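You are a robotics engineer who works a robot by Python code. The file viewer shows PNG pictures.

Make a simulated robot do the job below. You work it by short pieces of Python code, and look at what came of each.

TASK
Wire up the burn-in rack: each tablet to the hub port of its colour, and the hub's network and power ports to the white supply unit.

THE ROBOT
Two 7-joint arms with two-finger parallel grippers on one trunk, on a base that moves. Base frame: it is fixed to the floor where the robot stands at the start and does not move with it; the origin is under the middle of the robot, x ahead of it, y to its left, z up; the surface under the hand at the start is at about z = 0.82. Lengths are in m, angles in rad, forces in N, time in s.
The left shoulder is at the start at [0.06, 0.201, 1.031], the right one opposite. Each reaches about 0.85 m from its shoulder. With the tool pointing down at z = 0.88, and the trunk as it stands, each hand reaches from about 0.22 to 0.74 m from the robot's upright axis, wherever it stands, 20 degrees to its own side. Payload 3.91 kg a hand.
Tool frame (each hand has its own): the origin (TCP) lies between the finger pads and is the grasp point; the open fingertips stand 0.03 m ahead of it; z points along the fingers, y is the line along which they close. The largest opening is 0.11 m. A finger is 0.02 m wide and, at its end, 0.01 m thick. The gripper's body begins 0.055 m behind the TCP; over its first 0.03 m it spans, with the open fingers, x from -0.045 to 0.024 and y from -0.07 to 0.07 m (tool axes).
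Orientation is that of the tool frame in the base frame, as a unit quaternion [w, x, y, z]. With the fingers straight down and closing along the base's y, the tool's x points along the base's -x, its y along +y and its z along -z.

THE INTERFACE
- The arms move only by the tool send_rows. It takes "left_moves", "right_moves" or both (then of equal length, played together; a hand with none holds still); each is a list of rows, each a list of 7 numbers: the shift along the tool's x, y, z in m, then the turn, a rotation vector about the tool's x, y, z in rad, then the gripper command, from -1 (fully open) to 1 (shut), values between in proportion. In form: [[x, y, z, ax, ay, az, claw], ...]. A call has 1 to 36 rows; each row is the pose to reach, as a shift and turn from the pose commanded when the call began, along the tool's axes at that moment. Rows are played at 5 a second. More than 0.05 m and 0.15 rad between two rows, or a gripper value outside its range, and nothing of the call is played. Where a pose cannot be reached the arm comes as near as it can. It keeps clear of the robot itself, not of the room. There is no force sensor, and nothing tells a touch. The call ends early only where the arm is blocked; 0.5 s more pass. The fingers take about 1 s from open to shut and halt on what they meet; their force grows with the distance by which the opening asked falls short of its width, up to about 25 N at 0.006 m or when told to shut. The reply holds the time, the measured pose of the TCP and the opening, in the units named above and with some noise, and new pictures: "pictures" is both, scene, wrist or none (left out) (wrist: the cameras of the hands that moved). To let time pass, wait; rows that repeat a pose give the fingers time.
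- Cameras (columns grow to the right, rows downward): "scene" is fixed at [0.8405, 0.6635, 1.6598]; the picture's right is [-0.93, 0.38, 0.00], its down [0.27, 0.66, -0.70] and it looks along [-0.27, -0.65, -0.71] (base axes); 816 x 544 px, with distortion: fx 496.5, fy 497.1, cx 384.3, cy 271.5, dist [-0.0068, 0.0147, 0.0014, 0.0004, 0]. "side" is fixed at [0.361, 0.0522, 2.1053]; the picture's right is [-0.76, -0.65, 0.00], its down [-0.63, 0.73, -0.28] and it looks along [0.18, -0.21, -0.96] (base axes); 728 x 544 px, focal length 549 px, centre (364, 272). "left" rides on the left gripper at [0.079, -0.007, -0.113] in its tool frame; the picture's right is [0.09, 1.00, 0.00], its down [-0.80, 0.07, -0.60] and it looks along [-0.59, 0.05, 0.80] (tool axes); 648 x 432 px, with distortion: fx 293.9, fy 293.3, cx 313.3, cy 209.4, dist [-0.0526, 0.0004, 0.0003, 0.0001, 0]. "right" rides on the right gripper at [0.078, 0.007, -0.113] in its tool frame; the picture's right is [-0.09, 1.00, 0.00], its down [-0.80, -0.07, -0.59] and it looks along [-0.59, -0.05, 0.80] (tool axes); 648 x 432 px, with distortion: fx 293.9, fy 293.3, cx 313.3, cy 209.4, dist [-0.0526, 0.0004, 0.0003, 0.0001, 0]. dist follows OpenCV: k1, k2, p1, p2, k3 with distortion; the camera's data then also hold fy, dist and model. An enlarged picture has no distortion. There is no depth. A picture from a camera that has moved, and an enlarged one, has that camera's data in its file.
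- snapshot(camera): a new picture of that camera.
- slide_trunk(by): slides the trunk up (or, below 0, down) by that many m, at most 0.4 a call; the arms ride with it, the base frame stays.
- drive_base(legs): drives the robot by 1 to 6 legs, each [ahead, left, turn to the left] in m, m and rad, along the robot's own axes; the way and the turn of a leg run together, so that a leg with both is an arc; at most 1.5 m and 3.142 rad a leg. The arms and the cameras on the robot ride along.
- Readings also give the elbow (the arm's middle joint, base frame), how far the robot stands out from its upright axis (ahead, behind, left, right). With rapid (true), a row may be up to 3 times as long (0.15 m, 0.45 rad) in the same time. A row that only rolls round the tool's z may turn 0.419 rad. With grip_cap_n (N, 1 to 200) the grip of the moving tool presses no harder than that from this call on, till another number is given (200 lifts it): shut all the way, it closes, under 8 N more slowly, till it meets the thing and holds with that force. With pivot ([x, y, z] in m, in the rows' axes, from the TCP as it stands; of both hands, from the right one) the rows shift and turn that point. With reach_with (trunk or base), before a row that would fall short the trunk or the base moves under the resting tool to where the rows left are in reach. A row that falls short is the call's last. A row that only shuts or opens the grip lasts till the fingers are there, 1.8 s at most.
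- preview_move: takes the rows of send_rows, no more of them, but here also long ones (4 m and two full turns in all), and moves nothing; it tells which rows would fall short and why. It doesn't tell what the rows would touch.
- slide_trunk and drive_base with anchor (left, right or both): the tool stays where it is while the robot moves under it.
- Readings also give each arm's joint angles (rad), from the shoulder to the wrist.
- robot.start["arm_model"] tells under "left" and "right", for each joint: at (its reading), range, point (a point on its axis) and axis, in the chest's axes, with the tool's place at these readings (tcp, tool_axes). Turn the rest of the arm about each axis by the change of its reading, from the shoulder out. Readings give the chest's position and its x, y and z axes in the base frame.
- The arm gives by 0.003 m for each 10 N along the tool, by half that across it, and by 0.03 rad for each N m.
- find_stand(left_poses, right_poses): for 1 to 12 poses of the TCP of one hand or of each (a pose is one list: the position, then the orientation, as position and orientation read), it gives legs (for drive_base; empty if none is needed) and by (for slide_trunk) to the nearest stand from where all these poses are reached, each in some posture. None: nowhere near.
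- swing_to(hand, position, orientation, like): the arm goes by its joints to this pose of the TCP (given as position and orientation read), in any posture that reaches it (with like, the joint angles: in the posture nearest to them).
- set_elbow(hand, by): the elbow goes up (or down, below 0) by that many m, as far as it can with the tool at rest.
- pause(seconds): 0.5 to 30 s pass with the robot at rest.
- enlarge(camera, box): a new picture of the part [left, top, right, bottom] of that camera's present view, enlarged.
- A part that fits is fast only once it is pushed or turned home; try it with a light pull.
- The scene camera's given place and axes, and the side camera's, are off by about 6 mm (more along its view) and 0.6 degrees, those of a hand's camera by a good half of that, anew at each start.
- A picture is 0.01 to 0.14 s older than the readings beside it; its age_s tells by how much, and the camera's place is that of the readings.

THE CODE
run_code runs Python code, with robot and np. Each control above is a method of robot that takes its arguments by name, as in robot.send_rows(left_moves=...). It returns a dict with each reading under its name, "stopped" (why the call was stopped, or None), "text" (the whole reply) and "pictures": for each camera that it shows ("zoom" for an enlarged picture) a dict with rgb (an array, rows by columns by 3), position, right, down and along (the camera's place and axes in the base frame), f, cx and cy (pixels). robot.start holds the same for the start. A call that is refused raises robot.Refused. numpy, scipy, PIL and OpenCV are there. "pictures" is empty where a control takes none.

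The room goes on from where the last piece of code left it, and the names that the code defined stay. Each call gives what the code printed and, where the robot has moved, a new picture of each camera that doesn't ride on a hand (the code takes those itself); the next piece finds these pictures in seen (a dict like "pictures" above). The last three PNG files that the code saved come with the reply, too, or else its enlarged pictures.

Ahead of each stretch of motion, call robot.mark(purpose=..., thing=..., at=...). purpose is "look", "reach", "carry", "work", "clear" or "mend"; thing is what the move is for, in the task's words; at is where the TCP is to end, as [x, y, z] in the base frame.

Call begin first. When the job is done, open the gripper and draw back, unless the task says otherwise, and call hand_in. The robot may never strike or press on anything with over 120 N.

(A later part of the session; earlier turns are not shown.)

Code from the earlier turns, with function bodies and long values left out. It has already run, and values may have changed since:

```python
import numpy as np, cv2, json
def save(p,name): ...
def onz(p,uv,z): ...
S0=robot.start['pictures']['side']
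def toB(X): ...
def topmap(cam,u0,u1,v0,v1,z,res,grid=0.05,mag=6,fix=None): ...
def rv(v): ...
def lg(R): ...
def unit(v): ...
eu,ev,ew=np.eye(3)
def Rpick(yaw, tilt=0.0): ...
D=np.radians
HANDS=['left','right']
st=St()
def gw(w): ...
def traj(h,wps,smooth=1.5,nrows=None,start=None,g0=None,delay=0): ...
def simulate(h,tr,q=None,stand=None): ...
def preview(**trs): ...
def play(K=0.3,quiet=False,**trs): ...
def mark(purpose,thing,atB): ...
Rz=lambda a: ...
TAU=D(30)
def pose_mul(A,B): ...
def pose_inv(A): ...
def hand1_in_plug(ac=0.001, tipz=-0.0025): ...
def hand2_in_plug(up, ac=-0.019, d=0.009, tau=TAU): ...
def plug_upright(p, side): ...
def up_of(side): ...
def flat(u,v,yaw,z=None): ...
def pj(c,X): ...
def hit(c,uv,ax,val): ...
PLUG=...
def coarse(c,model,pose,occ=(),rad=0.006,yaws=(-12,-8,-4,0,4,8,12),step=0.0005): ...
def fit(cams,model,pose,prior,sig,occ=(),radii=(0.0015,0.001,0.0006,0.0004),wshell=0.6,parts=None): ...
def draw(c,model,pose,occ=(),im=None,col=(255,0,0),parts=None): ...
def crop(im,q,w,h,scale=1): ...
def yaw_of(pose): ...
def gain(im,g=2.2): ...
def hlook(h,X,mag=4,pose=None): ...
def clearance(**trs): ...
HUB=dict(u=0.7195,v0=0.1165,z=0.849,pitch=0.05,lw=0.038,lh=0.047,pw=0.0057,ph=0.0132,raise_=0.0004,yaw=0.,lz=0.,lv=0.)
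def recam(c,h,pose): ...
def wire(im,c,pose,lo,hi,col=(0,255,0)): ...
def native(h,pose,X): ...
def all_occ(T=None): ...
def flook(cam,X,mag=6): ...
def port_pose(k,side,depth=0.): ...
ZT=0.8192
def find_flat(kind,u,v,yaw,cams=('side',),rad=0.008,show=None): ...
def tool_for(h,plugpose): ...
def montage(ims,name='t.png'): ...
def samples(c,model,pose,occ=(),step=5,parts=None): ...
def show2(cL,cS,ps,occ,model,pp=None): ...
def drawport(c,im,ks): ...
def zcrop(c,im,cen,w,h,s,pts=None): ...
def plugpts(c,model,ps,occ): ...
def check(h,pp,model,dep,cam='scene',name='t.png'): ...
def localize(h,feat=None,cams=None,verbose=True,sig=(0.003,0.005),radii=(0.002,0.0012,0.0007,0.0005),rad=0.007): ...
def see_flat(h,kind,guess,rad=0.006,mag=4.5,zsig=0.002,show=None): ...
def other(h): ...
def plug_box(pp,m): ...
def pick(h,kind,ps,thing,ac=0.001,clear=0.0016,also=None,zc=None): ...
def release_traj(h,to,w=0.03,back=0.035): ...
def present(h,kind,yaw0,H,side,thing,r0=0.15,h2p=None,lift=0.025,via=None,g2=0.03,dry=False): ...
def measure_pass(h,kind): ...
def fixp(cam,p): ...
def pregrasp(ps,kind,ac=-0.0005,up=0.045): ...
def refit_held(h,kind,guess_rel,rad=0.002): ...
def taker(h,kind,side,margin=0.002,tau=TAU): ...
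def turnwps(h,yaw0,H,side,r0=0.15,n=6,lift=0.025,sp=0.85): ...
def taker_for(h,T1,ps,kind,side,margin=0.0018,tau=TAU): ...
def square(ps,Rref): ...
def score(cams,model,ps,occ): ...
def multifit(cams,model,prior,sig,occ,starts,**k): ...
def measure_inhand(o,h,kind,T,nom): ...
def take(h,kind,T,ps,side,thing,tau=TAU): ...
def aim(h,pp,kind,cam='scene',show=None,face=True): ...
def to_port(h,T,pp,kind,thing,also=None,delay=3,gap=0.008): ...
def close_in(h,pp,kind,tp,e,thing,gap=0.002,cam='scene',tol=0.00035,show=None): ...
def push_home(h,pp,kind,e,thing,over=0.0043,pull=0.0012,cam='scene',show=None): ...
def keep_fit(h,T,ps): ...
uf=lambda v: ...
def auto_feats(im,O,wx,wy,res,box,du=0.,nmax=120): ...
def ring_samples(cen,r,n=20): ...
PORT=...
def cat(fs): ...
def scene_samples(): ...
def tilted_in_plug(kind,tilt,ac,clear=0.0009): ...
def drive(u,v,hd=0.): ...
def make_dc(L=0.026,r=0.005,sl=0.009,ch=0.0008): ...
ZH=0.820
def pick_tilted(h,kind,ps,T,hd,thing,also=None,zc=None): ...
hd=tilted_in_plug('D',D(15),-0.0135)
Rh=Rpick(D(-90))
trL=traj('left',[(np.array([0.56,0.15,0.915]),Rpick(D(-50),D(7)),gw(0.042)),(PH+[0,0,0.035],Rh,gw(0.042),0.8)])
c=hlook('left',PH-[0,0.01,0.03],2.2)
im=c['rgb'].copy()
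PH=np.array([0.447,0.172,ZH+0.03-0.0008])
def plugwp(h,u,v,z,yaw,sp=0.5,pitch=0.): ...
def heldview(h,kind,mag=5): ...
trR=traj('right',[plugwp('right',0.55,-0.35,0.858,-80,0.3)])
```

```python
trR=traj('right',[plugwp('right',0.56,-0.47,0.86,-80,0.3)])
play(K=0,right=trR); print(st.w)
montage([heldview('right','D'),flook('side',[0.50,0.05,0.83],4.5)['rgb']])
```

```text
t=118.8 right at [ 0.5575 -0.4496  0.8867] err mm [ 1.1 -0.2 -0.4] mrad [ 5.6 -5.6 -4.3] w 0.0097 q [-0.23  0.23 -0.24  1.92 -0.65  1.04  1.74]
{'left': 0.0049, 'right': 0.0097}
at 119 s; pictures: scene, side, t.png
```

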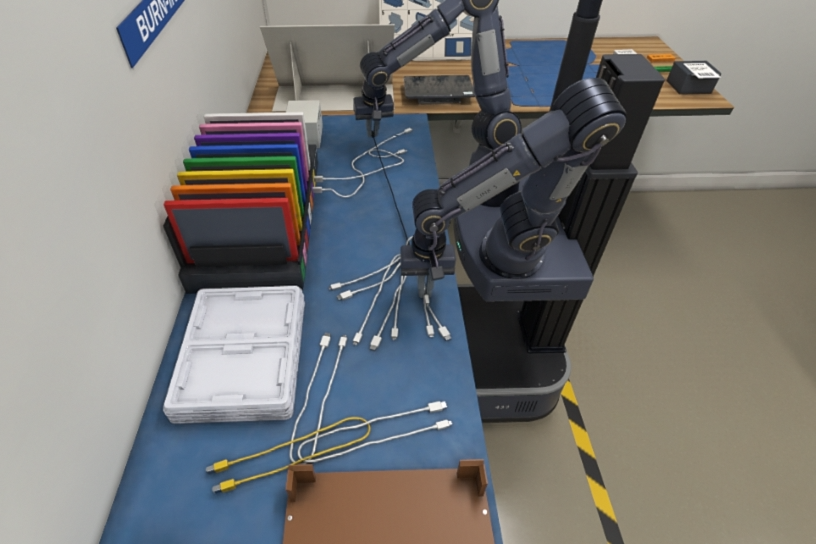

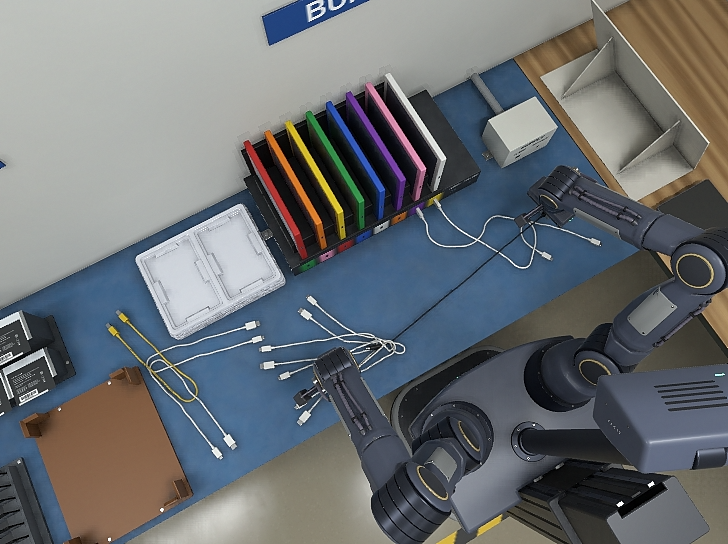

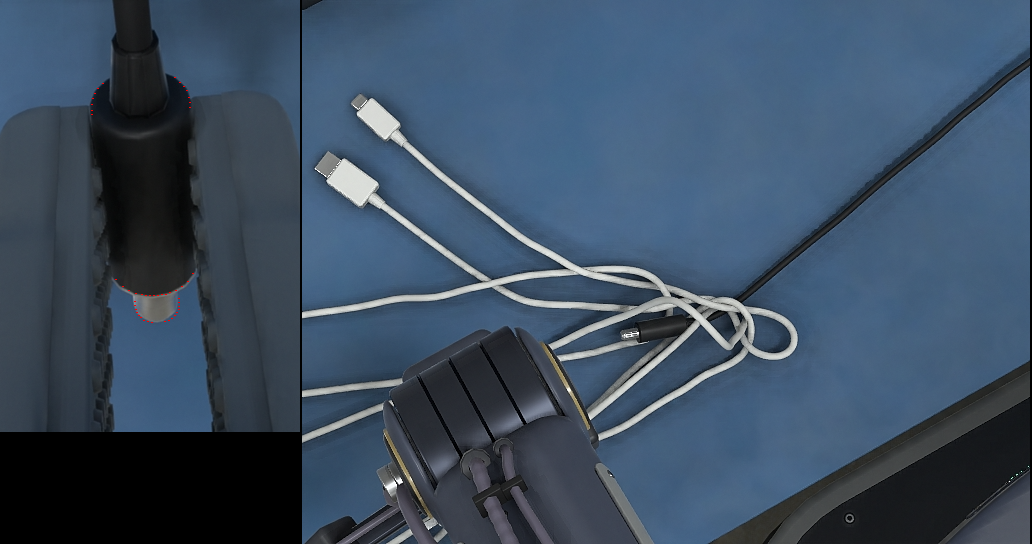

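```python
before=zcrop(*(lambda c:(c,c['rgb'],pj(c,[0.47,0.03,0.83])[0]))(flook('side',[0.47,0.03,0.83],6)),280,220,2.5)
trR=traj('right',[plugwp('right',0.564,-0.495,0.86,-80,0.08)])
play(K=0,right=trR); print(st.w,(st.meas['left'][0]-st.cmd['left'][0])*1e3)
after=zcrop(*(lambda c:(c,c['rgb'],pj(c,[0.47,0.03,0.83])[0]))(flook('side',[0.47,0.03,0.83],6)),280,220,2.5)
montage([heldview('right','D'),before,after])
```

```text
t=121.1 right at [ 0.5606 -0.4749  0.8856] err mm [ 0.2 -0.4 -1.5] mrad [ 5.5 -5.2 -1.5] w 0.0097 q [-0.18  0.23 -0.26  1.89 -0.64  1.03  1.66]
{'left': 0.0049, 'right': 0.0097} [ 0.3076 -0.9393 -0.5   ]
at 121 s; pictures: scene, side, t.png
```

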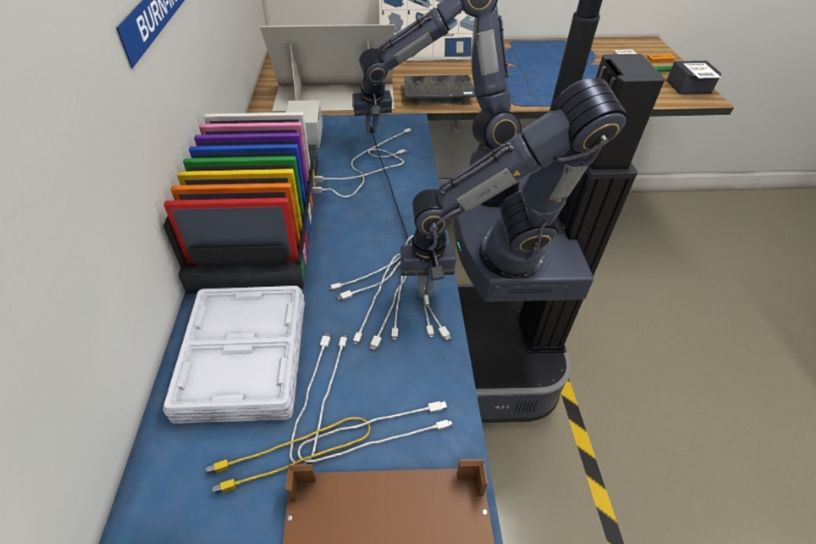

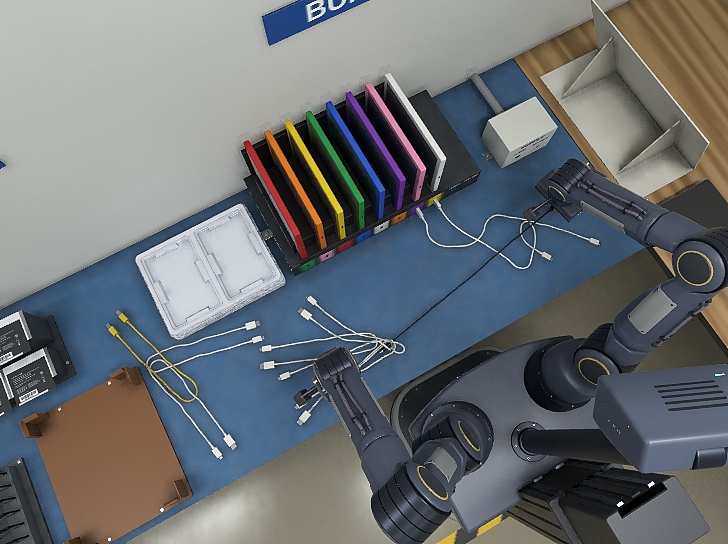

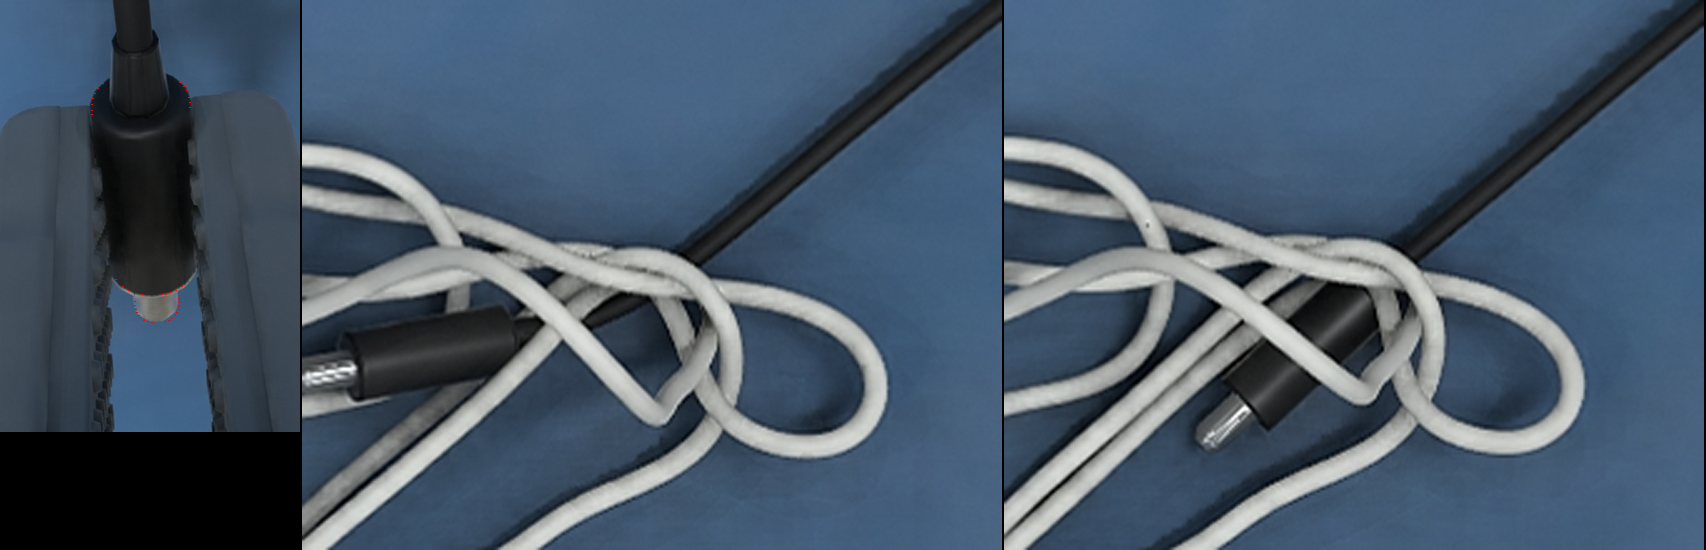

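```python
def sidecrop(X,w=280,h=220,s=2.5): c=flook('side',X,6); return zcrop(c,c['rgb'],pj(c,X)[0],w,h,s)
trR=traj('right',[plugwp('right',0.567,-0.515,0.86,-80,0.08)])
play(K=0,right=trR); print(st.w,(st.meas['left'][0]-st.cmd['left'][0])*1e3)
montage([heldview('right','D'),sidecrop([0.47,0.03,0.83])])
```

```text
t=123.1 right at [ 0.5641 -0.4946  0.8872] err mm [ 0.7 -0.2  0.1] mrad [ 3.8 -4.3 -1.7] w 0.0097 q [-0.14  0.23 -0.28  1.86 -0.63  1.02  1.6 ]
{'left': 0.0049, 'right': 0.0097} [ 0.3076 -0.9393 -0.5   ]
at 123 s; pictures: scene, side, t.png
```

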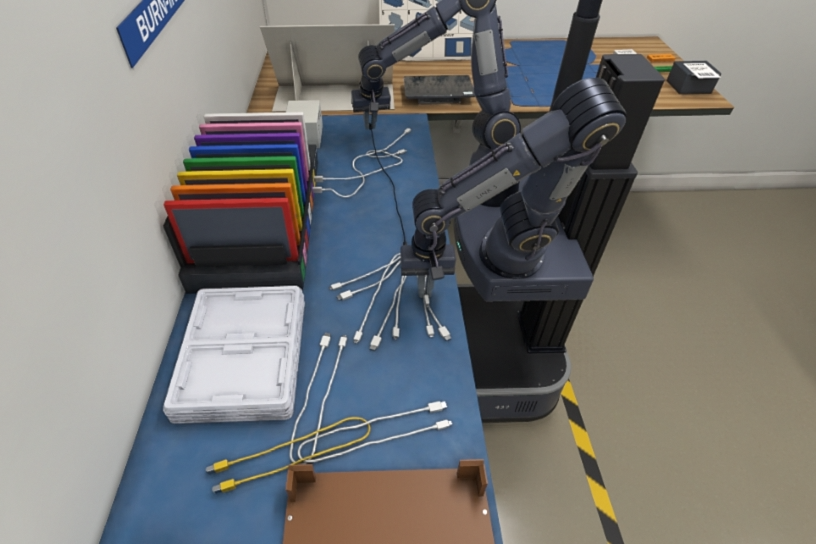

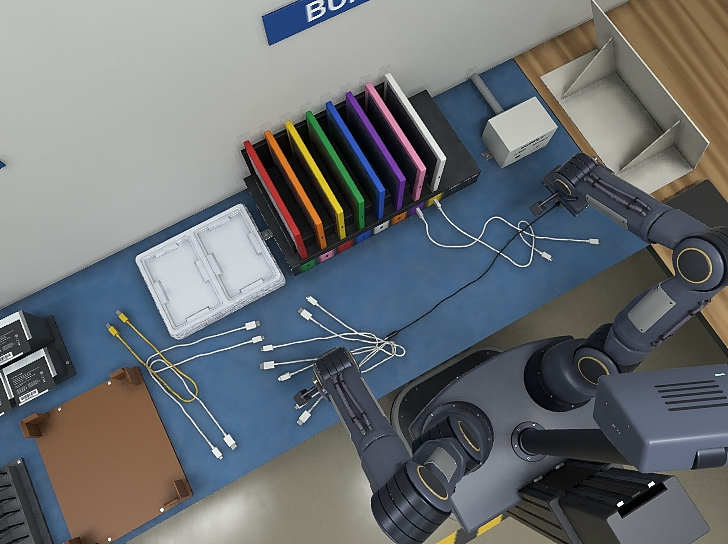

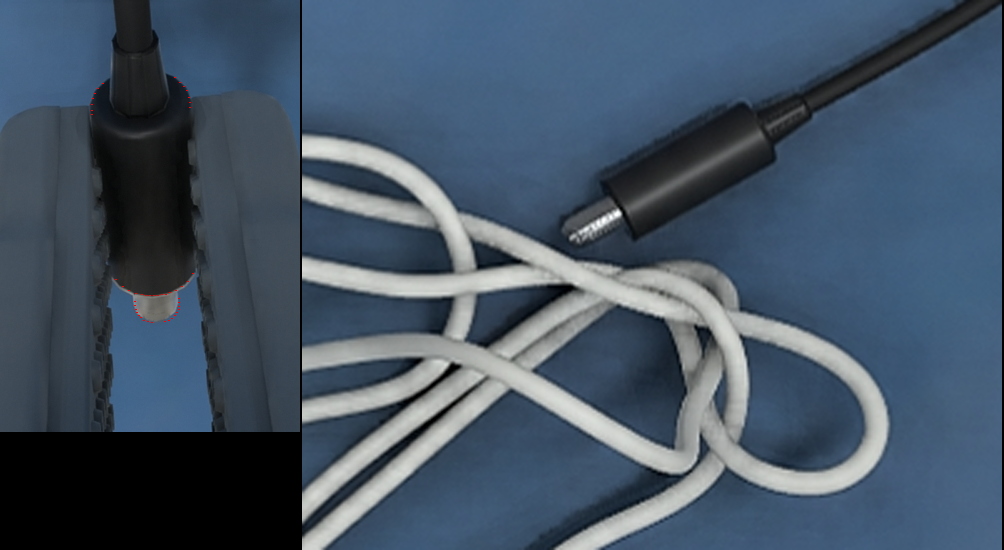

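```python
trR=traj('right',[plugwp('right',0.61,-0.54,0.855,-45,0.7),plugwp('right',0.665,-0.545,0.842,-5,0.7),plugwp('right',0.672,-0.543,ZH+0.0056,0,0.3)])
p,R=st.cmd['left']
trL=[(p,R,gw(0.024))]*4+traj('left',[(p+[0,0,0.04],R,None,0.5),(np.array([0.49,0.06,0.915]),Rpick(D(-20),D(8)))],g0=gw(0.024))
print(simulate('right',trR),simulate('left',trL),clearance(right=trR,left=trL))
mark('carry','power cable',trR[-1][0]); play(K=0.1,right=trR,left=trL)
p,R=st.cmd['right']; mark('clear','power cable',p+[0,0,0.06]); play(K=0,right=[(p,R,gw(0.024))])
a=topmap('scene',0.36,0.73,-0.25,0.42,ZT+0.005,0.0006,fix=fixp,mag=4); montage([a,heldview('right','D')])
```

```text
{'rows': 18, 'err': np.float64(0.0), 'margin': np.float64(0.8), 'dq': np.float64(0.13), 'q': array([ 0.34,  0.4 , -0.01,  1.61, -0.32,  0.78, -0.2 ])} {'rows': 17, 'err': np.float64(0.0), 'margin': np.float64(0.45), 'dq': np.float64(0.18), 'q': array([-0.05, -0.03,  0.13,  2.12, -0.38,  1.  ,  0.01])} {'r:table': (0.0017, 17), 'l:table': (-0.0002, 3)}
t=127.9 right at [ 0.6514 -0.5437  0.8517] err mm [ 0.3 -0.7 -1. ] mrad [ 4.2 -2.5 -3. ] w 0.0097 q [ 0.34  0.4  -0.01  1.61 -0.31  0.78 -0.21]
t=127.9 left at [0.4911 0.0583 0.9139] err mm [ 1.1 -1.7 -1.1] mrad [4.7 0.8 0.3] w 0.0238 q [-0.05 -0.03  0.14  2.13 -0.38  1.    0.02]
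t=128.7 right at [ 0.652  -0.5432  0.8521] err mm [ 0.8 -0.2 -0.5] mrad [ 7.7 -3.6 -0.2] w 0.0241 q [ 0.34  0.4  -0.01  1.61 -0.3   0.78 -0.21]
at 129 s; pictures: scene, side, t.png
```

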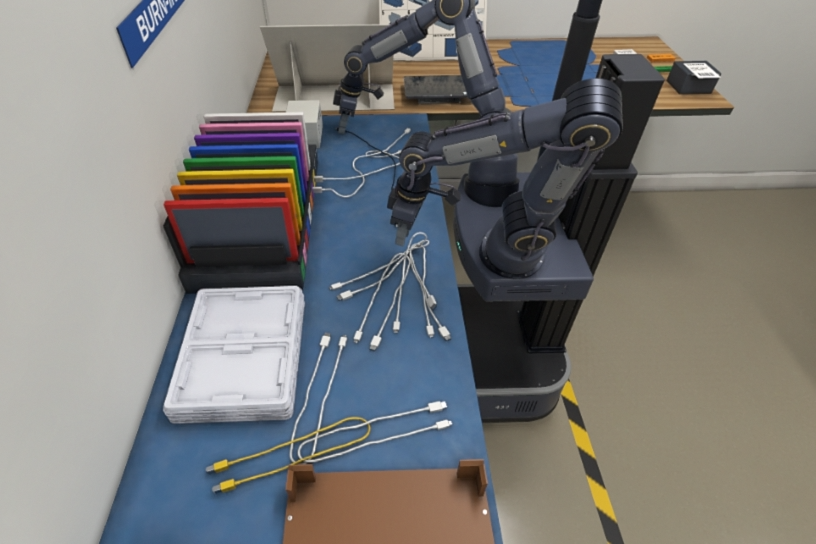

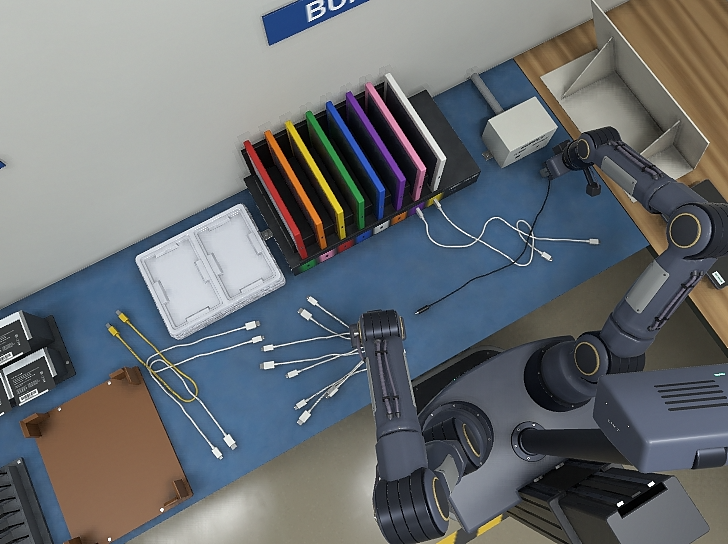

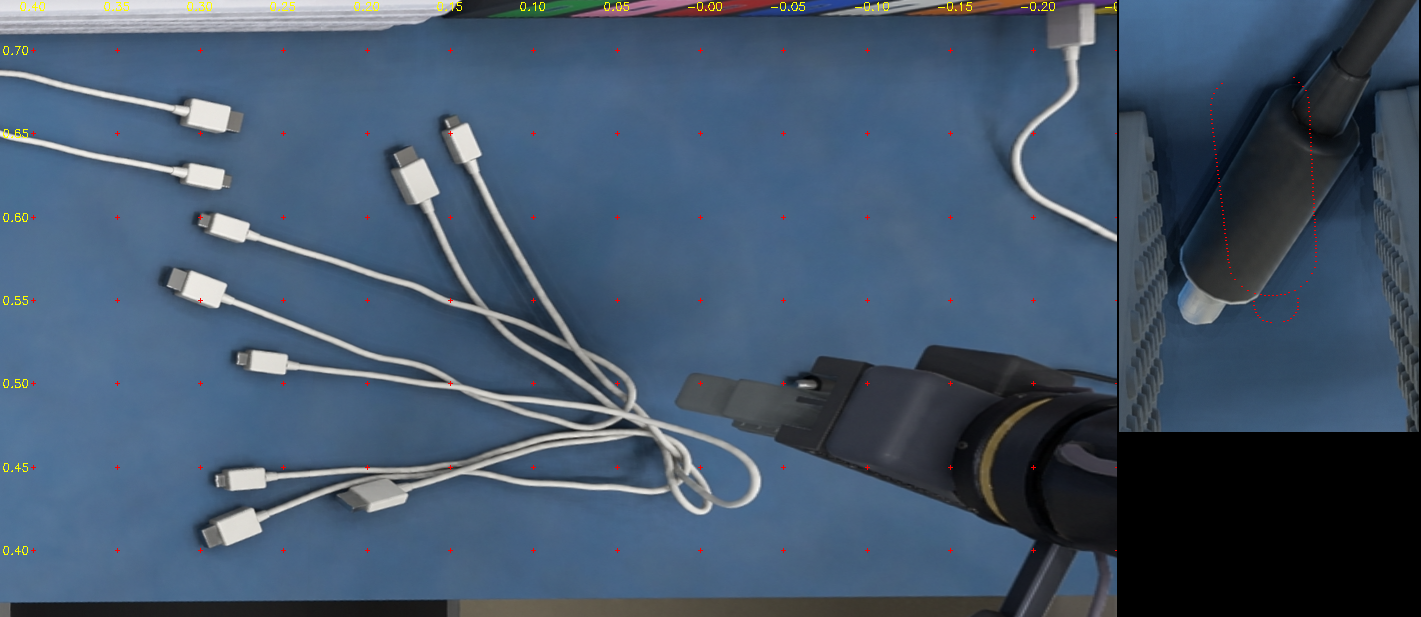

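```python
c=flook('side',[0.5,-0.075,0.825]); print(hit(c,pj(c,[0.5,-0.075,0.825])[0],2,0.825), toB(onz(fixp('side',S0),(416,312),0.825)),toB(onz(fixp('side',S0),(428,306),0.825)))
t1,t2=toB(onz(fixp('side',S0),(414,313),0.825)),toB(onz(fixp('side',S0),(428,306),0.825)); a_=unit(t1-t2); o_=t1-a_*0.009
sh=[]; D2=find_flat('D',o_[0],o_[1],np.degrees(np.arctan2(a_[1],a_[0])),rad=0.005,show=sh)
PD2=pose_mul(flat(D2[0][0],D2[0][1],D(yaw_of(D2)),ZH+0.0053),hd)
p,R=st.cmd['right']; trR=traj('right',[(p+[0,0,0.04],R,None,0.5),(np.array([0.56,-0.55,0.96]),Rpick(0,TAU),gw(0.03),0.8)])
trL=traj('left',[(PD2[0]+[0,0,0.05],PD2[1])])
print(simulate('right',trR),simulate('left',trL),clearance(right=trR,left=trL))
mark('reach','power cable',PD2[0]); play(K=0.2,right=trR,left=trL)
m=PLUG['D']; occ=all_occ(); c=hlook('left',D2[0]-D2[1][:,0]*0.008,4.5)
g=coarse(c,m,flat(D2[0][0],D2[0][1],D(yaw_of(D2)),ZH+0.00525),occ,rad=0.006); D2h,info=fit([c],m,g,g,[0.003,0.003,0.001,0.01,0.01,0.1],occ,parts=['body']); print(D2h[0],yaw_of(D2h),info)
montage(sh+[draw(c,m,D2h,occ)])
```

```text
[ 0.5   -0.075  0.825] [ 0.5028 -0.0601  0.825 ] [ 0.5017 -0.0923  0.825 ]
 found D [ 0.4999 -0.065   0.8244] yaw 90.4 [31] [0.01]
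{'rows': 7, 'err': np.float64(0.0), 'margin': np.float64(0.76), 'dq': np.float64(0.12), 'q': array([ 0.43, -0.08, -0.01,  1.89, -0.09,  0.71, -0.48])} {'rows': 16, 'err': np.float64(0.0), 'margin': np.float64(0.43), 'dq': np.float64(0.21), 'q': array([-0.52,  0.46,  0.2 ,  1.86, -0.55,  1.32,  2.57])} {'r:table': (0.0082, 0)}
t=133.4 right at [ 0.5637 -0.5503  0.9574] err mm [ 3.7 -0.3 -2.6] mrad [ 6.2  0.3 -1.1] w 0.0304 q [ 0.42 -0.08 -0.02  1.89 -0.09  0.71 -0.48]
t=133.4 left at [ 0.5018 -0.0861  0.9019] err mm [ 1.7 -0.3 -0.5] mrad [1.4 2.6 0.7] w 0.0238 q [-0.55  0.46  0.17  1.86 -0.54  1.32  2.56]
[ 0.4985 -0.0644  0.8255] 90.17493394491666 {'n': [87], 'med': [0.26], 'sd': array([0.49, 0.07, 0.63, 9.98, 9.38, 4.22])}
at 133 s; pictures: scene, side, t.png
```

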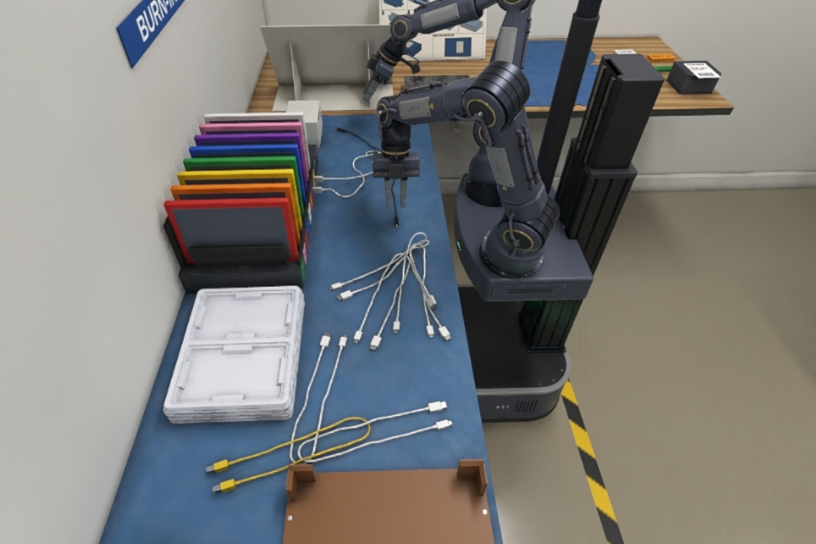

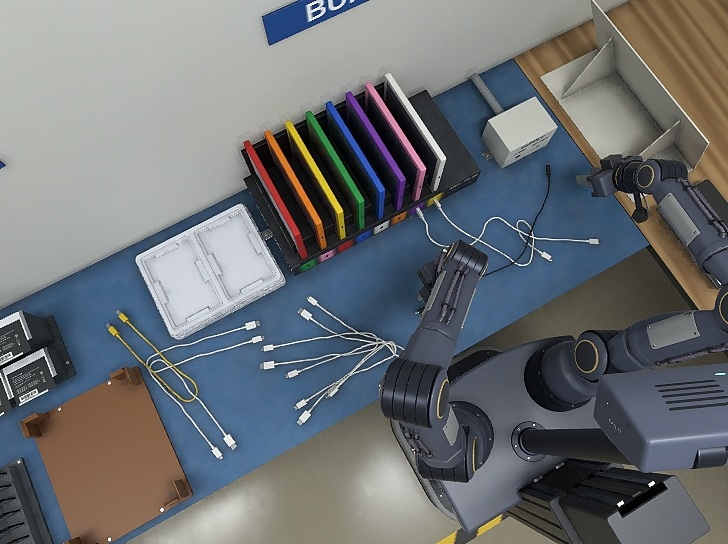

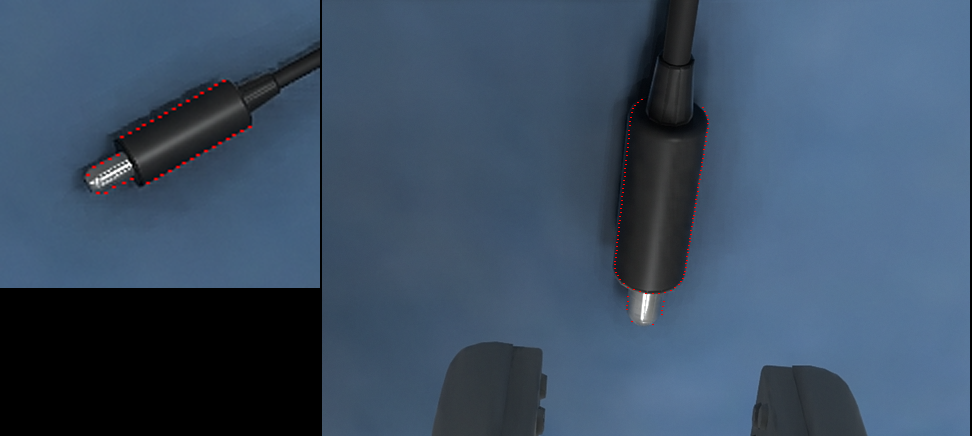

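```python
thing='power cable, hub plug'; st.held={}
im=pick_tilted('left','D',D2h,st.cmd['left'],hd,thing,zc=D2h[0][2])
pp=(PORT['hubDC'].copy(),rv([0,0,HUB['yaw']]))
p,R=st.cmd['left']
def portwp(h,pp,kind,gap,dz=0.,sp=0.4):
    w=tool_for(h,(pp[0]-pp[1][:,0]*(PLUG[kind]['sl']+gap)+[0,0,dz],pp[1])); return (w[0],w[1],None,sp)
trL=traj('left',[(p+[0,0.003,0.015],R,None,0.35),plugwp('left',0.56,-0.07,0.86,45,0.8),plugwp('left',0.62,-0.14,0.885,10,0.8),plugwp('left',0.645,-0.30,0.88,0,0.7),portwp('left',pp,'D',0.03,0,0.5),portwp('left',pp,'D',0.011,0,0.2)])
cl=clearance(left=trL); print(simulate('left',trL),cl); pv=preview(left=trL); print(pv); assert 'every' in pv and cl.get('hands',(1,))[0]>0.015
mark('carry',thing,trL[-1][0]); play(K=0,left=trL)
def aim(h,pp,kind,cam='scene',show=None,feat=None):
    model=PLUG[kind]; T=localize(h,feat); pr=pose_mul(T,st.held[h]); occ=all_occ({**st.cmd,h:T})+[(pp,[0.0007,-0.05,-0.05],[0.05,0.05,0.05])]
    cH=recam(hlook(h,pr[0],6),h,T); cS=flook(cam,pr[0]); cH['step']=2; cS['step']=2.5
    ps,info=multifit([cH,cS],model,pr,[0.0015,0.001,0.0005,0.005,0.008,0.015] if kind!='D' else [0.0015,0.0005,0.001,0.001,0.015,0.008],occ,[[a,0,0] for a in (-0.0015,0,0.0015)],radii=(0.001,0.0007,0.0005,0.0004),wshell=1.0)
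    e0=pose_mul(pose_inv(pp),pr); e=pose_mul(pose_inv(pp),ps); tp=e[0]+e[1][:,0]*model['sl']
    print(' plug by hand mm',np.round(e0[0]*1e3,2),'by fit',np.round(e[0]*1e3,2),'tip',np.round(tp*1e3,2),'mrad',np.round(lg(e[1])*1e3),info['n'],info['med'],info['score'])
    if show is not None:
        Xp=(feat or scene_samples())[0]; Xp=Xp[np.linalg.norm(Xp-pp[0],axis=1)<0.009]
        show+=[zcrop(cH,cH['rgb'],pj(cH,ps[0]+pp[1][:,0]*0.008)[0],150,200,2,[(Xp,(0,255,0)),(plugpts(cH,model,ps,occ),(255,0,0))]),zcrop(cS,cS['rgb'],pj(cS,ps[0])[0],100,100,4,[(Xp,(0,255,0)),(plugpts(cS,model,ps,occ),(255,0,0))])]
    return T,ps,e,tp,e0
sh=[im]; TL,ps,e,tp,e0=aim('left',pp,'D',show=sh); montage(sh+[hlook('left',pp[0],3)['rgb']])
```

```text
{'l:table': (0.0011, 4)}
  before closing, off by [-1.  -1.9  0.9] [101] [0.29]
  width 0.0099 held [-12.3464   0.      30.3788]
{'rows': 27, 'err': np.float64(0.0), 'margin': np.float64(0.39), 'dq': np.float64(0.11), 'q': array([-0.62,  1.19,  0.41,  0.86, -0.84,  1.31,  1.05])} {'l:table': (0.0057, 0), 'l:hub': (0.0153, 26)}
every row is in reach
t=141.5 left at [ 0.6827 -0.3396  0.8732] err mm [ 0.2 -1.3 -0.9] mrad [ 2.5 -0.6  1.5] w 0.0099 q [-0.63  1.18  0.39  0.87 -0.83  1.3   1.05]
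 loc left n 118 med 0.30 dx [ 1.4  1.8 -1.   0.5  0.8  1. ] sd [0.23 0.08 0.19]
 plug by hand mm [-18.64   1.8   -0.98] by fit [-18.54   1.77  -0.63] tip [-9.54  1.84 -0.69] mrad [1. 6. 8.] [93, 14] [0.32, 0.27] 2.54
at 141 s; pictures: scene, side, t.png
```

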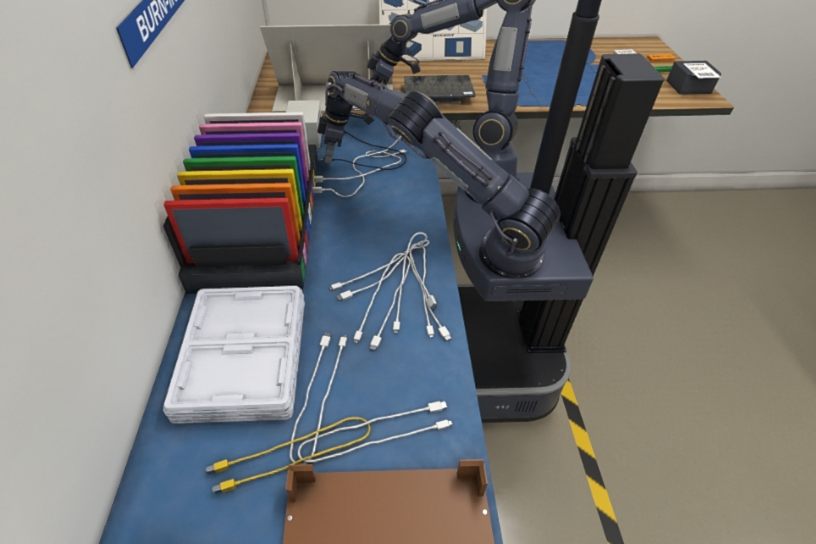

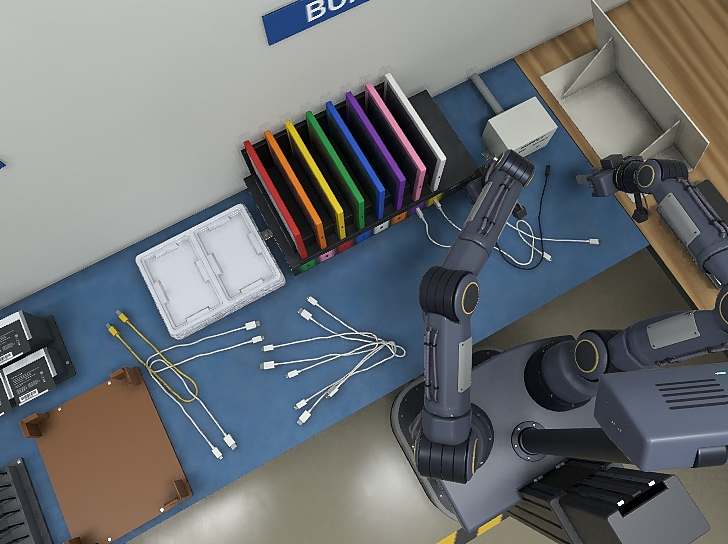

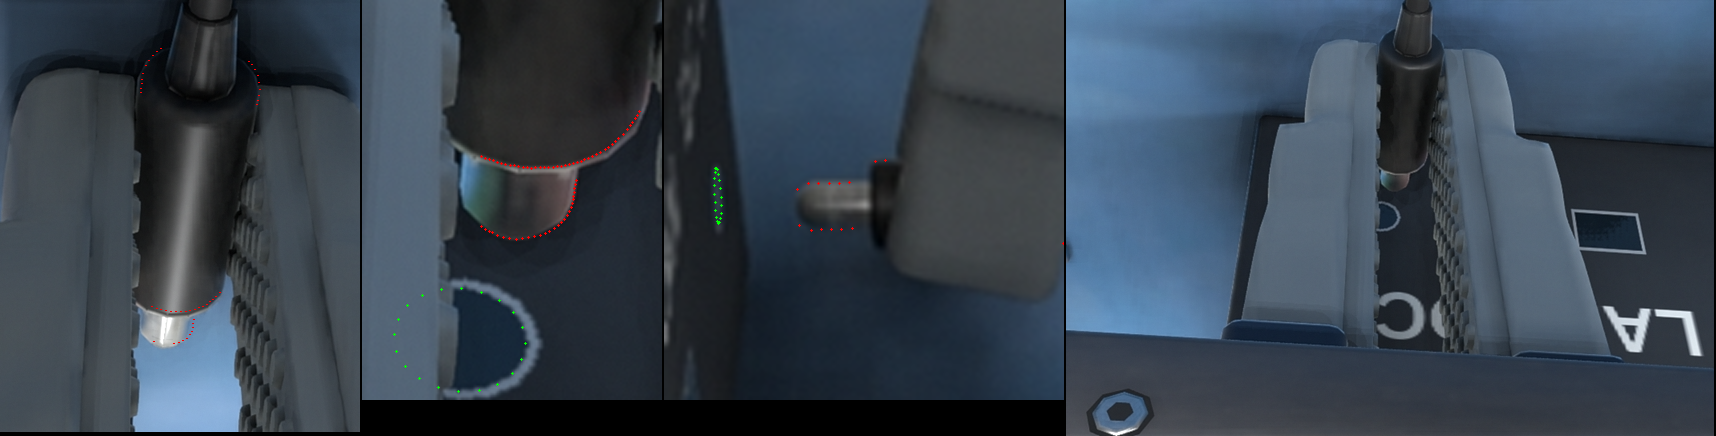

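```python
def advance(h,pp,kind,tp,e,thing,gap=0.0018,cam='scene',show=None,feat=None,gain_=1.0):
    p,R=st.cmd[h]; d=pp[1]@np.array([-gap-tp[0],-gain_*tp[1],-gain_*tp[2]]); rot=lg(e[1]); rot=np.where(np.abs(rot)>0.025,rot,0)
    if kind=='D': rot[0]=0
    dR=rv(-pp[1]@rot); tw=pp[0]+pp[1]@tp; p1=tw+d+dR@(p-tw); ax=pp[1][:,0]
    mark('work',thing,p+ax*(-tp[0]+PLUG[kind]['sl']))
    play(K=0,quiet=True,**{h:traj(h,[(p1-ax*min(0.004,0.5*np.dot(d,ax)),dR@R,None,0.12),(p1,dR@R,None,0.08)],smooth=0.6)})
    return aim(h,pp,kind,cam,show=show,feat=feat)[:4]
def push_home(h,pp,kind,e,tp,thing,over=0.0045,pull=0.002,cam='scene',show=None,feat=None,k=0.6):
    p,R=st.cmd[h]; ax=pp[1][:,0]; lat=-k*pp[1]@np.array([0,tp[1],tp[2]]); mark('work',thing,p-ax*e[0][0])
    w=[(p+lat+ax*max(-tp[0]-0.0003,0.0005),R,None,0.05)] if tp[0]<0 else []
    play(K=0,quiet=True,**{h:traj(h,w+[(p+lat+ax*(-e[0][0]+over),R,None,0.08)],smooth=0.5)})
    T=localize(h,feat); a0=pose_mul(pose_inv(pp),pose_mul(T,st.held[h]))[0]; print(' pushed: by hand',np.round(a0*1e3,2),'width',st.w[h])
    if a0[0]<-0.0013:
        aim(h,pp,kind,cam,show=show,feat=feat); return False
    p,R=st.cmd[h]; play(K=0,quiet=True,**{h:traj(h,[(p-ax*(over+pull),R,None,0.1)],smooth=0.5)})
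    T,ps,e,tp,e0=aim(h,pp,kind,cam,show=show,feat=feat)
    return e[0][0]>-0.001
keep_fit('left',TL,ps); sh=[]
TL,ps,e,tp=advance('left',pp,'D',tp,e,thing,show=sh)
if max(abs(tp[1]),abs(tp[2]))<0.0009: print('seated',push_home('left',pp,'D',e,tp,thing,show=sh))
montage(sh)
```

```text
loc left n 148 med 0.40 dx [ 0.8  1.8  0.1 -1.7 -0.7 -1.1] sd [0.21 0.08 0.18]
 plug by hand mm [-11.39  -0.07   1.11] by fit [-11.23  -0.03   0.97] tip [-2.23  0.02  0.94] mrad [-2.  4.  6.] [81, 16] [0.32, 0.52] 2.63
at 142 s; pictures: scene, side, t.png
```

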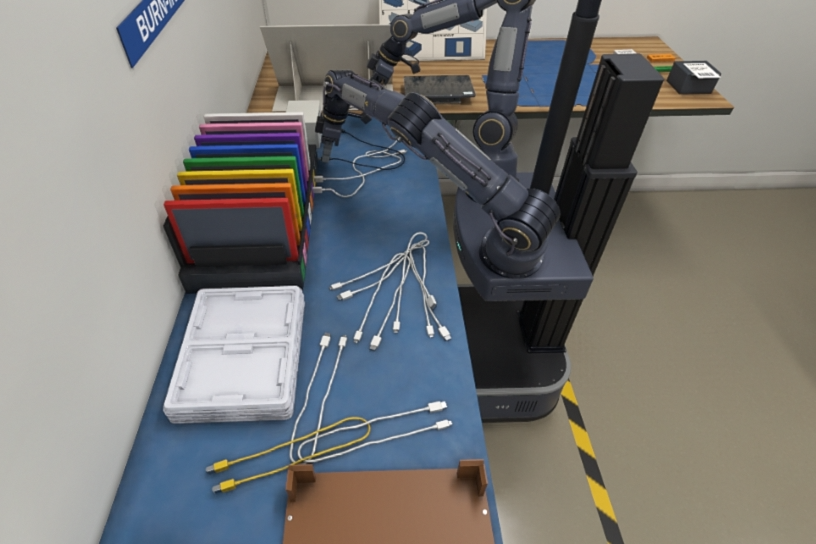

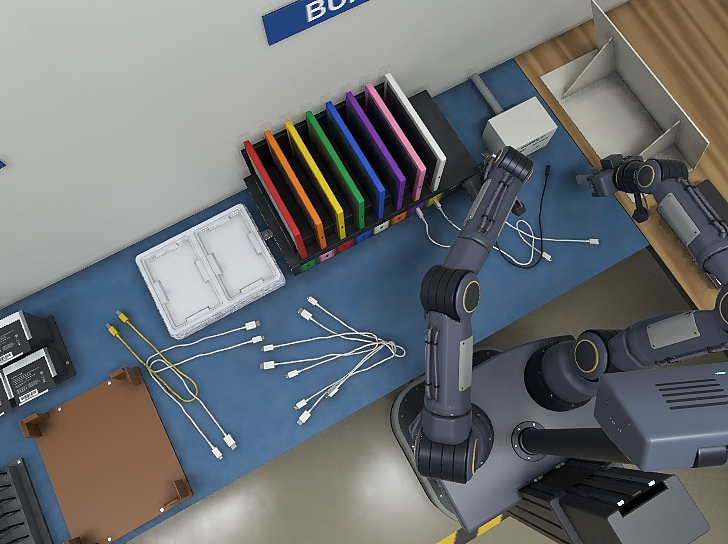

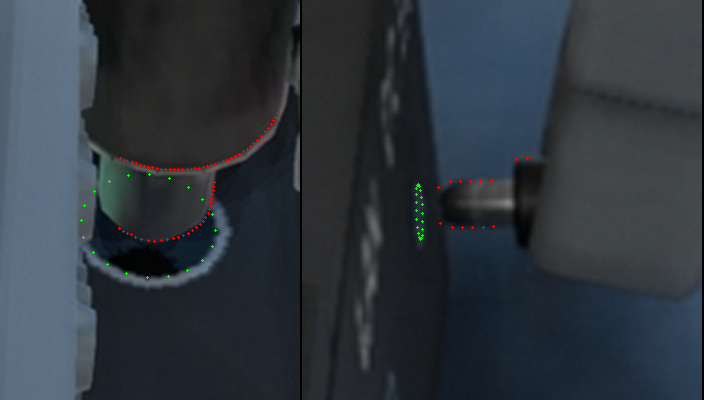

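```python
sh=[]; print('seated',push_home('left',pp,'D',e,tp,thing,show=sh,k=0.8)); montage(sh)
```

```text
loc left n 154 med 0.36 dx [-3.2  2.2 -0.4  7.  16.2  1.9] sd [0.2  0.09 0.19]
 pushed: by hand [ 0.41  0.29 -0.36] width 0.0099
 loc left n 146 med 0.32 dx [ 3.4  2.2 -0.8  2.8  0.8  4. ] sd [0.24 0.12 0.22]
 plug by hand mm [ 0.48  0.36 -0.5 ] by fit [ 0.97  0.29 -0.53] tip [ 9.97  0.34 -0.52] mrad [ 3. -1.  6.] [13, 4] [0.11, 0.19] 1.42
seated True
at 145 s; pictures: scene, side, t.png
```

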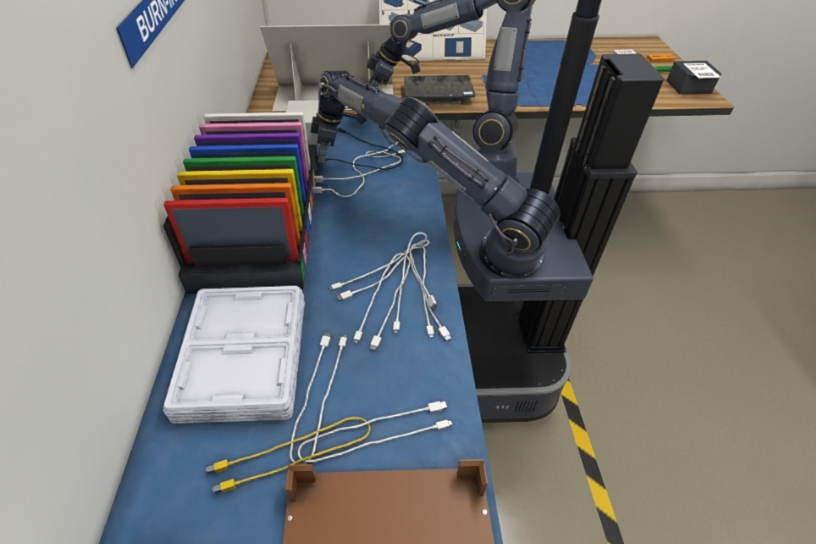

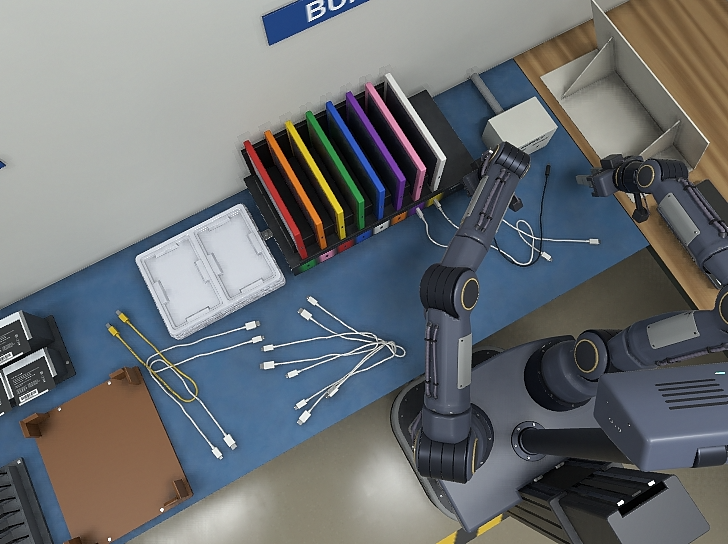

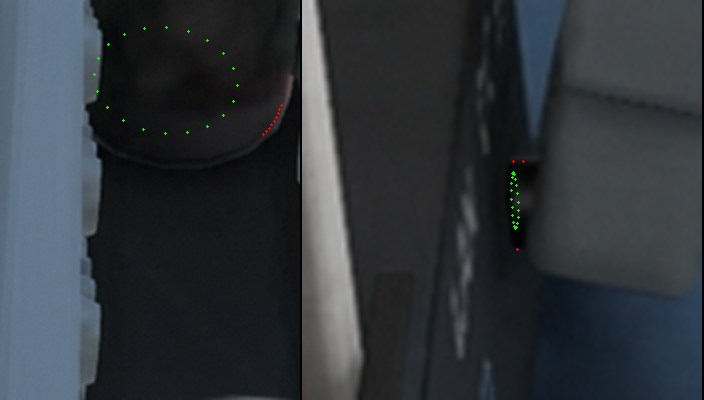

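```python
st.plugged.append(plug_box(pp,PLUG['D']))
save(topmap('side',0.38,0.70,-0.06,0.36,ZT+0.005,0.00035,fix=fixp,mag=6),'m.png')
```

```text
at 145 s; pictures: m.png
```

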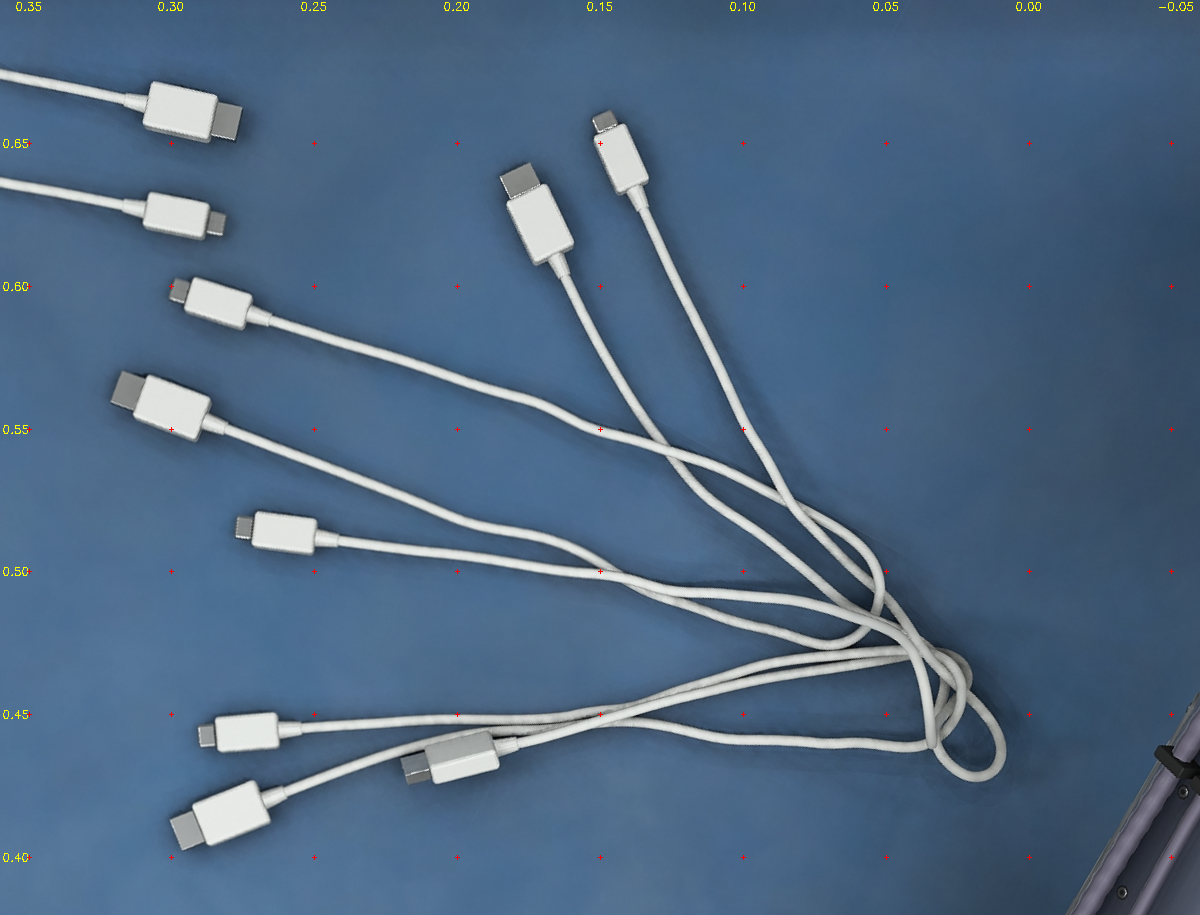

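```python
ZT=0.8197
def measure_pass(h,kind):
    o=other(h); m=PLUG[kind]; T={k:localize(k) for k in HANDS}; occ=all_occ(T); Hn=pose_mul(T[h],st.held[h])
    c1=recam(hlook(h,Hn[0]-Hn[1][:,0]*0.006,4.5),h,T[h]); c2=recam(hlook(o,Hn[0]-Hn[1][:,0]*0.010,5.5),o,T[o]); c2['step']=3
    sig=[0.003,0.0005,0.003,0.01,0.25,0.02]
    ps,info=multifit([c2,c1],m,Hn,sig,occ,[[0,0,0],[0.0015,0,0],[-0.0015,0,0],[0,0,0.0012],[0,0,-0.0012]],radii=(0.0012,0.0007,0.0004))
    if info['score']<2.9:
        p2,i2=multifit([c2,c1],m,Hn,sig,occ,[[da,0,dz,0,D(an),0] for an in (-40,-30,-20,-10,10,20) for da in (0,0.002) for dz in (0,-0.003)],radii=(0.002,0.0012,0.0006))
        if i2['score']>info['score']: ps,info=p2,i2
    print(' plug',ps[0],'in picker',np.round(pose_mul(pose_inv(T[h]),ps)[0]*1e3,1),'was',np.round(st.held[h][0]*1e3,1),'mrad',np.round(lg(Hn[1].T@ps[1])*1e3),info['n'],info['med'],info['score'])
    a,b=draw(c2,m,ps,occ),draw(c1,m,ps,occ)
    for s_ in (-1,1):
        y=sorted([s_*st.w[h]/2,s_*(st.w[h]/2+0.01)]); wire(a,c2,T[h],[-0.01,y[0],0.0299],[0.01,y[1],0.03])
        y=sorted([s_*st.w[o]/2,s_*(st.w[o]/2+0.01)]); wire(b,c1,T[o],[-0.01,y[0],0.02],[0.01,y[1],0.03])
    st.passinfo=info
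    return T,ps,[crop(a,[324,216],460,432),b]
def pick(h,kind,ps,thing,ac=-0.001,clear=0.0009,also=None,w=None):
    m=PLUG[kind]; zc=ps[0][2]+0.0004; assert abs(zc-m['t']/2-ZT)<0.0025, zc
    PLW=(np.r_[ps[0][:2],zc],rv([0,0,D(yaw_of(ps))])); pk=pose_mul(PLW,hand1_in_plug(ac,-m['t']/2+clear))
    mark('reach',thing,pk[0]); g=gw(w) if w else None
    trs={h:traj(h,[(pk[0]+[0,0,0.02],pk[1],g,0.6),(pk[0],pk[1],None,0.3)])}
    if also: trs[other(h)]=also
    cl=clearance(**trs); assert all(v[0]>0.003 or k==h[0]+':table' or v[1]==0 for k,v in cl.items()),cl
    play(K=0,quiet=True,**trs)
    occ=all_occ(); c=hlook(h,PLW[0]-PLW[1][:,0]*0.006,5); g2=coarse(c,m,PLW,occ,rad=0.003,yaws=(0,)); p2,info=fit([c],m,g2,PLW,[0.002,0.002,0.002,0.02,0.02,0.05],occ)
    rel=pose_mul(pose_inv(st.cmd[h]),p2)[0]; print(' before closing, in tool',np.round(rel*1e3,1),info['n'],info['med'])
    if not(abs(rel[1])<0.0035 and abs(rel[0]-ac)<0.002 and rel[2]<0.0338-m['t']/2*1.4): montage([draw(c,m,p2,occ)]); raise RuntimeError('plug not where expected')
    p,R=st.cmd[h]; play(K=0,quiet=True,**{h:[(p,R,1.0)]})
    im=refit_held(h,kind,[rel[0],0,rel[2]],rad=0.001); assert abs(st.w[h]-m['w']+0.0009)<0.001
    return crop(im,[324,216],400,432)
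def wait_pose(H,side,back=0.09):
    T2=pose_mul(H,hand2_in_plug(up_of(side),-0.021,0.0095)); return (T2[0]-T2[1][:,2]*back,T2[1],gw(0.03))
sh=[]; KA=find_flat('A',0.633,0.177,27,rad=0.004)
H=plug_upright([0.60,0.013,0.925],1)
mark('clear',thing,st.cmd['left'][0]+[-0.02,0,0.05]); p,R=st.cmd['left']; play(K=0,quiet=True,left=[(p,R,gw(0.028))])
pre=pregrasp(KA,'A',-0.001)
trL=traj('left',[(p-R[:,2]*0.03-eu*0.012,R,None,0.7),(np.array([0.635,-0.22,0.935]),R),(pre[0]+[-0.005,-0.05,0.02],pre[1]),(pre[0],pre[1],None,0.7)])
w=wait_pose(H,1); trR=traj('right',[(w[0]+[0,-0.06,0],w[1],w[2])],delay=6)
cl=clearance(left=trL,right=trR); print(simulate('left',trL),simulate('right',trR),cl); assert cl.get('hands',(1,))[0]>0.02
thing='USB cable for the red tablet, hub plug'
mark('reach',thing,pre[0]-[0,0,0.045]); play(K=0.25,left=trL,right=trR)
KA=see_flat('left','A',KA,show=sh,zsig=0.0012)
cS=flook('scene',pp[0]); montage(sh+[zcrop(cS,gain(cS['rgb'],1.8),pj(cS,pp[0]-eu*0.01)[0],150,108,4,[(plugpts(cS,PLUG['D'],pp,[]),(255,0,0))])])
```

```text
found A [0.6326 0.1761 0.8237] yaw 25.2 [41] [0.75]
{'rows': 16, 'err': np.float64(0.0), 'margin': np.float64(0.64), 'dq': np.float64(0.18), 'q': array([ 0.38,  0.43,  0.33,  1.51, -0.51,  1.24,  0.54])} {'rows': 20, 'err': np.float64(0.0), 'margin': np.float64(0.54), 'dq': np.float64(0.21), 'q': array([-0.48,  0.64,  0.86,  1.58, -1.08,  1.47,  1.51])} {'l:hub': (0.0039, 0), 'l:tablets': (0.0295, 13)}
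t=150.6 left at [0.6318 0.1738 0.8975] err mm [ 0.1 -1.8  1.8] mrad [0.  0.  1.8] w 0.0278 q [ 0.36  0.42  0.32  1.52 -0.51  1.24  0.54]
t=150.6 right at [ 0.5239 -0.047   1.0194] err mm [ 0.1  0.  -1.3] mrad [ 4.3 -0.1 -1.6] w 0.0304 q [-0.49  0.62  0.84  1.59 -1.06  1.45  1.51]
 seen A [0.6332 0.1775 0.8229] yaw 25.2 tilt [1.8 0. ] [125] [0.17] z over table 0.0032
at 151 s; pictures: scene, side, t.png
```

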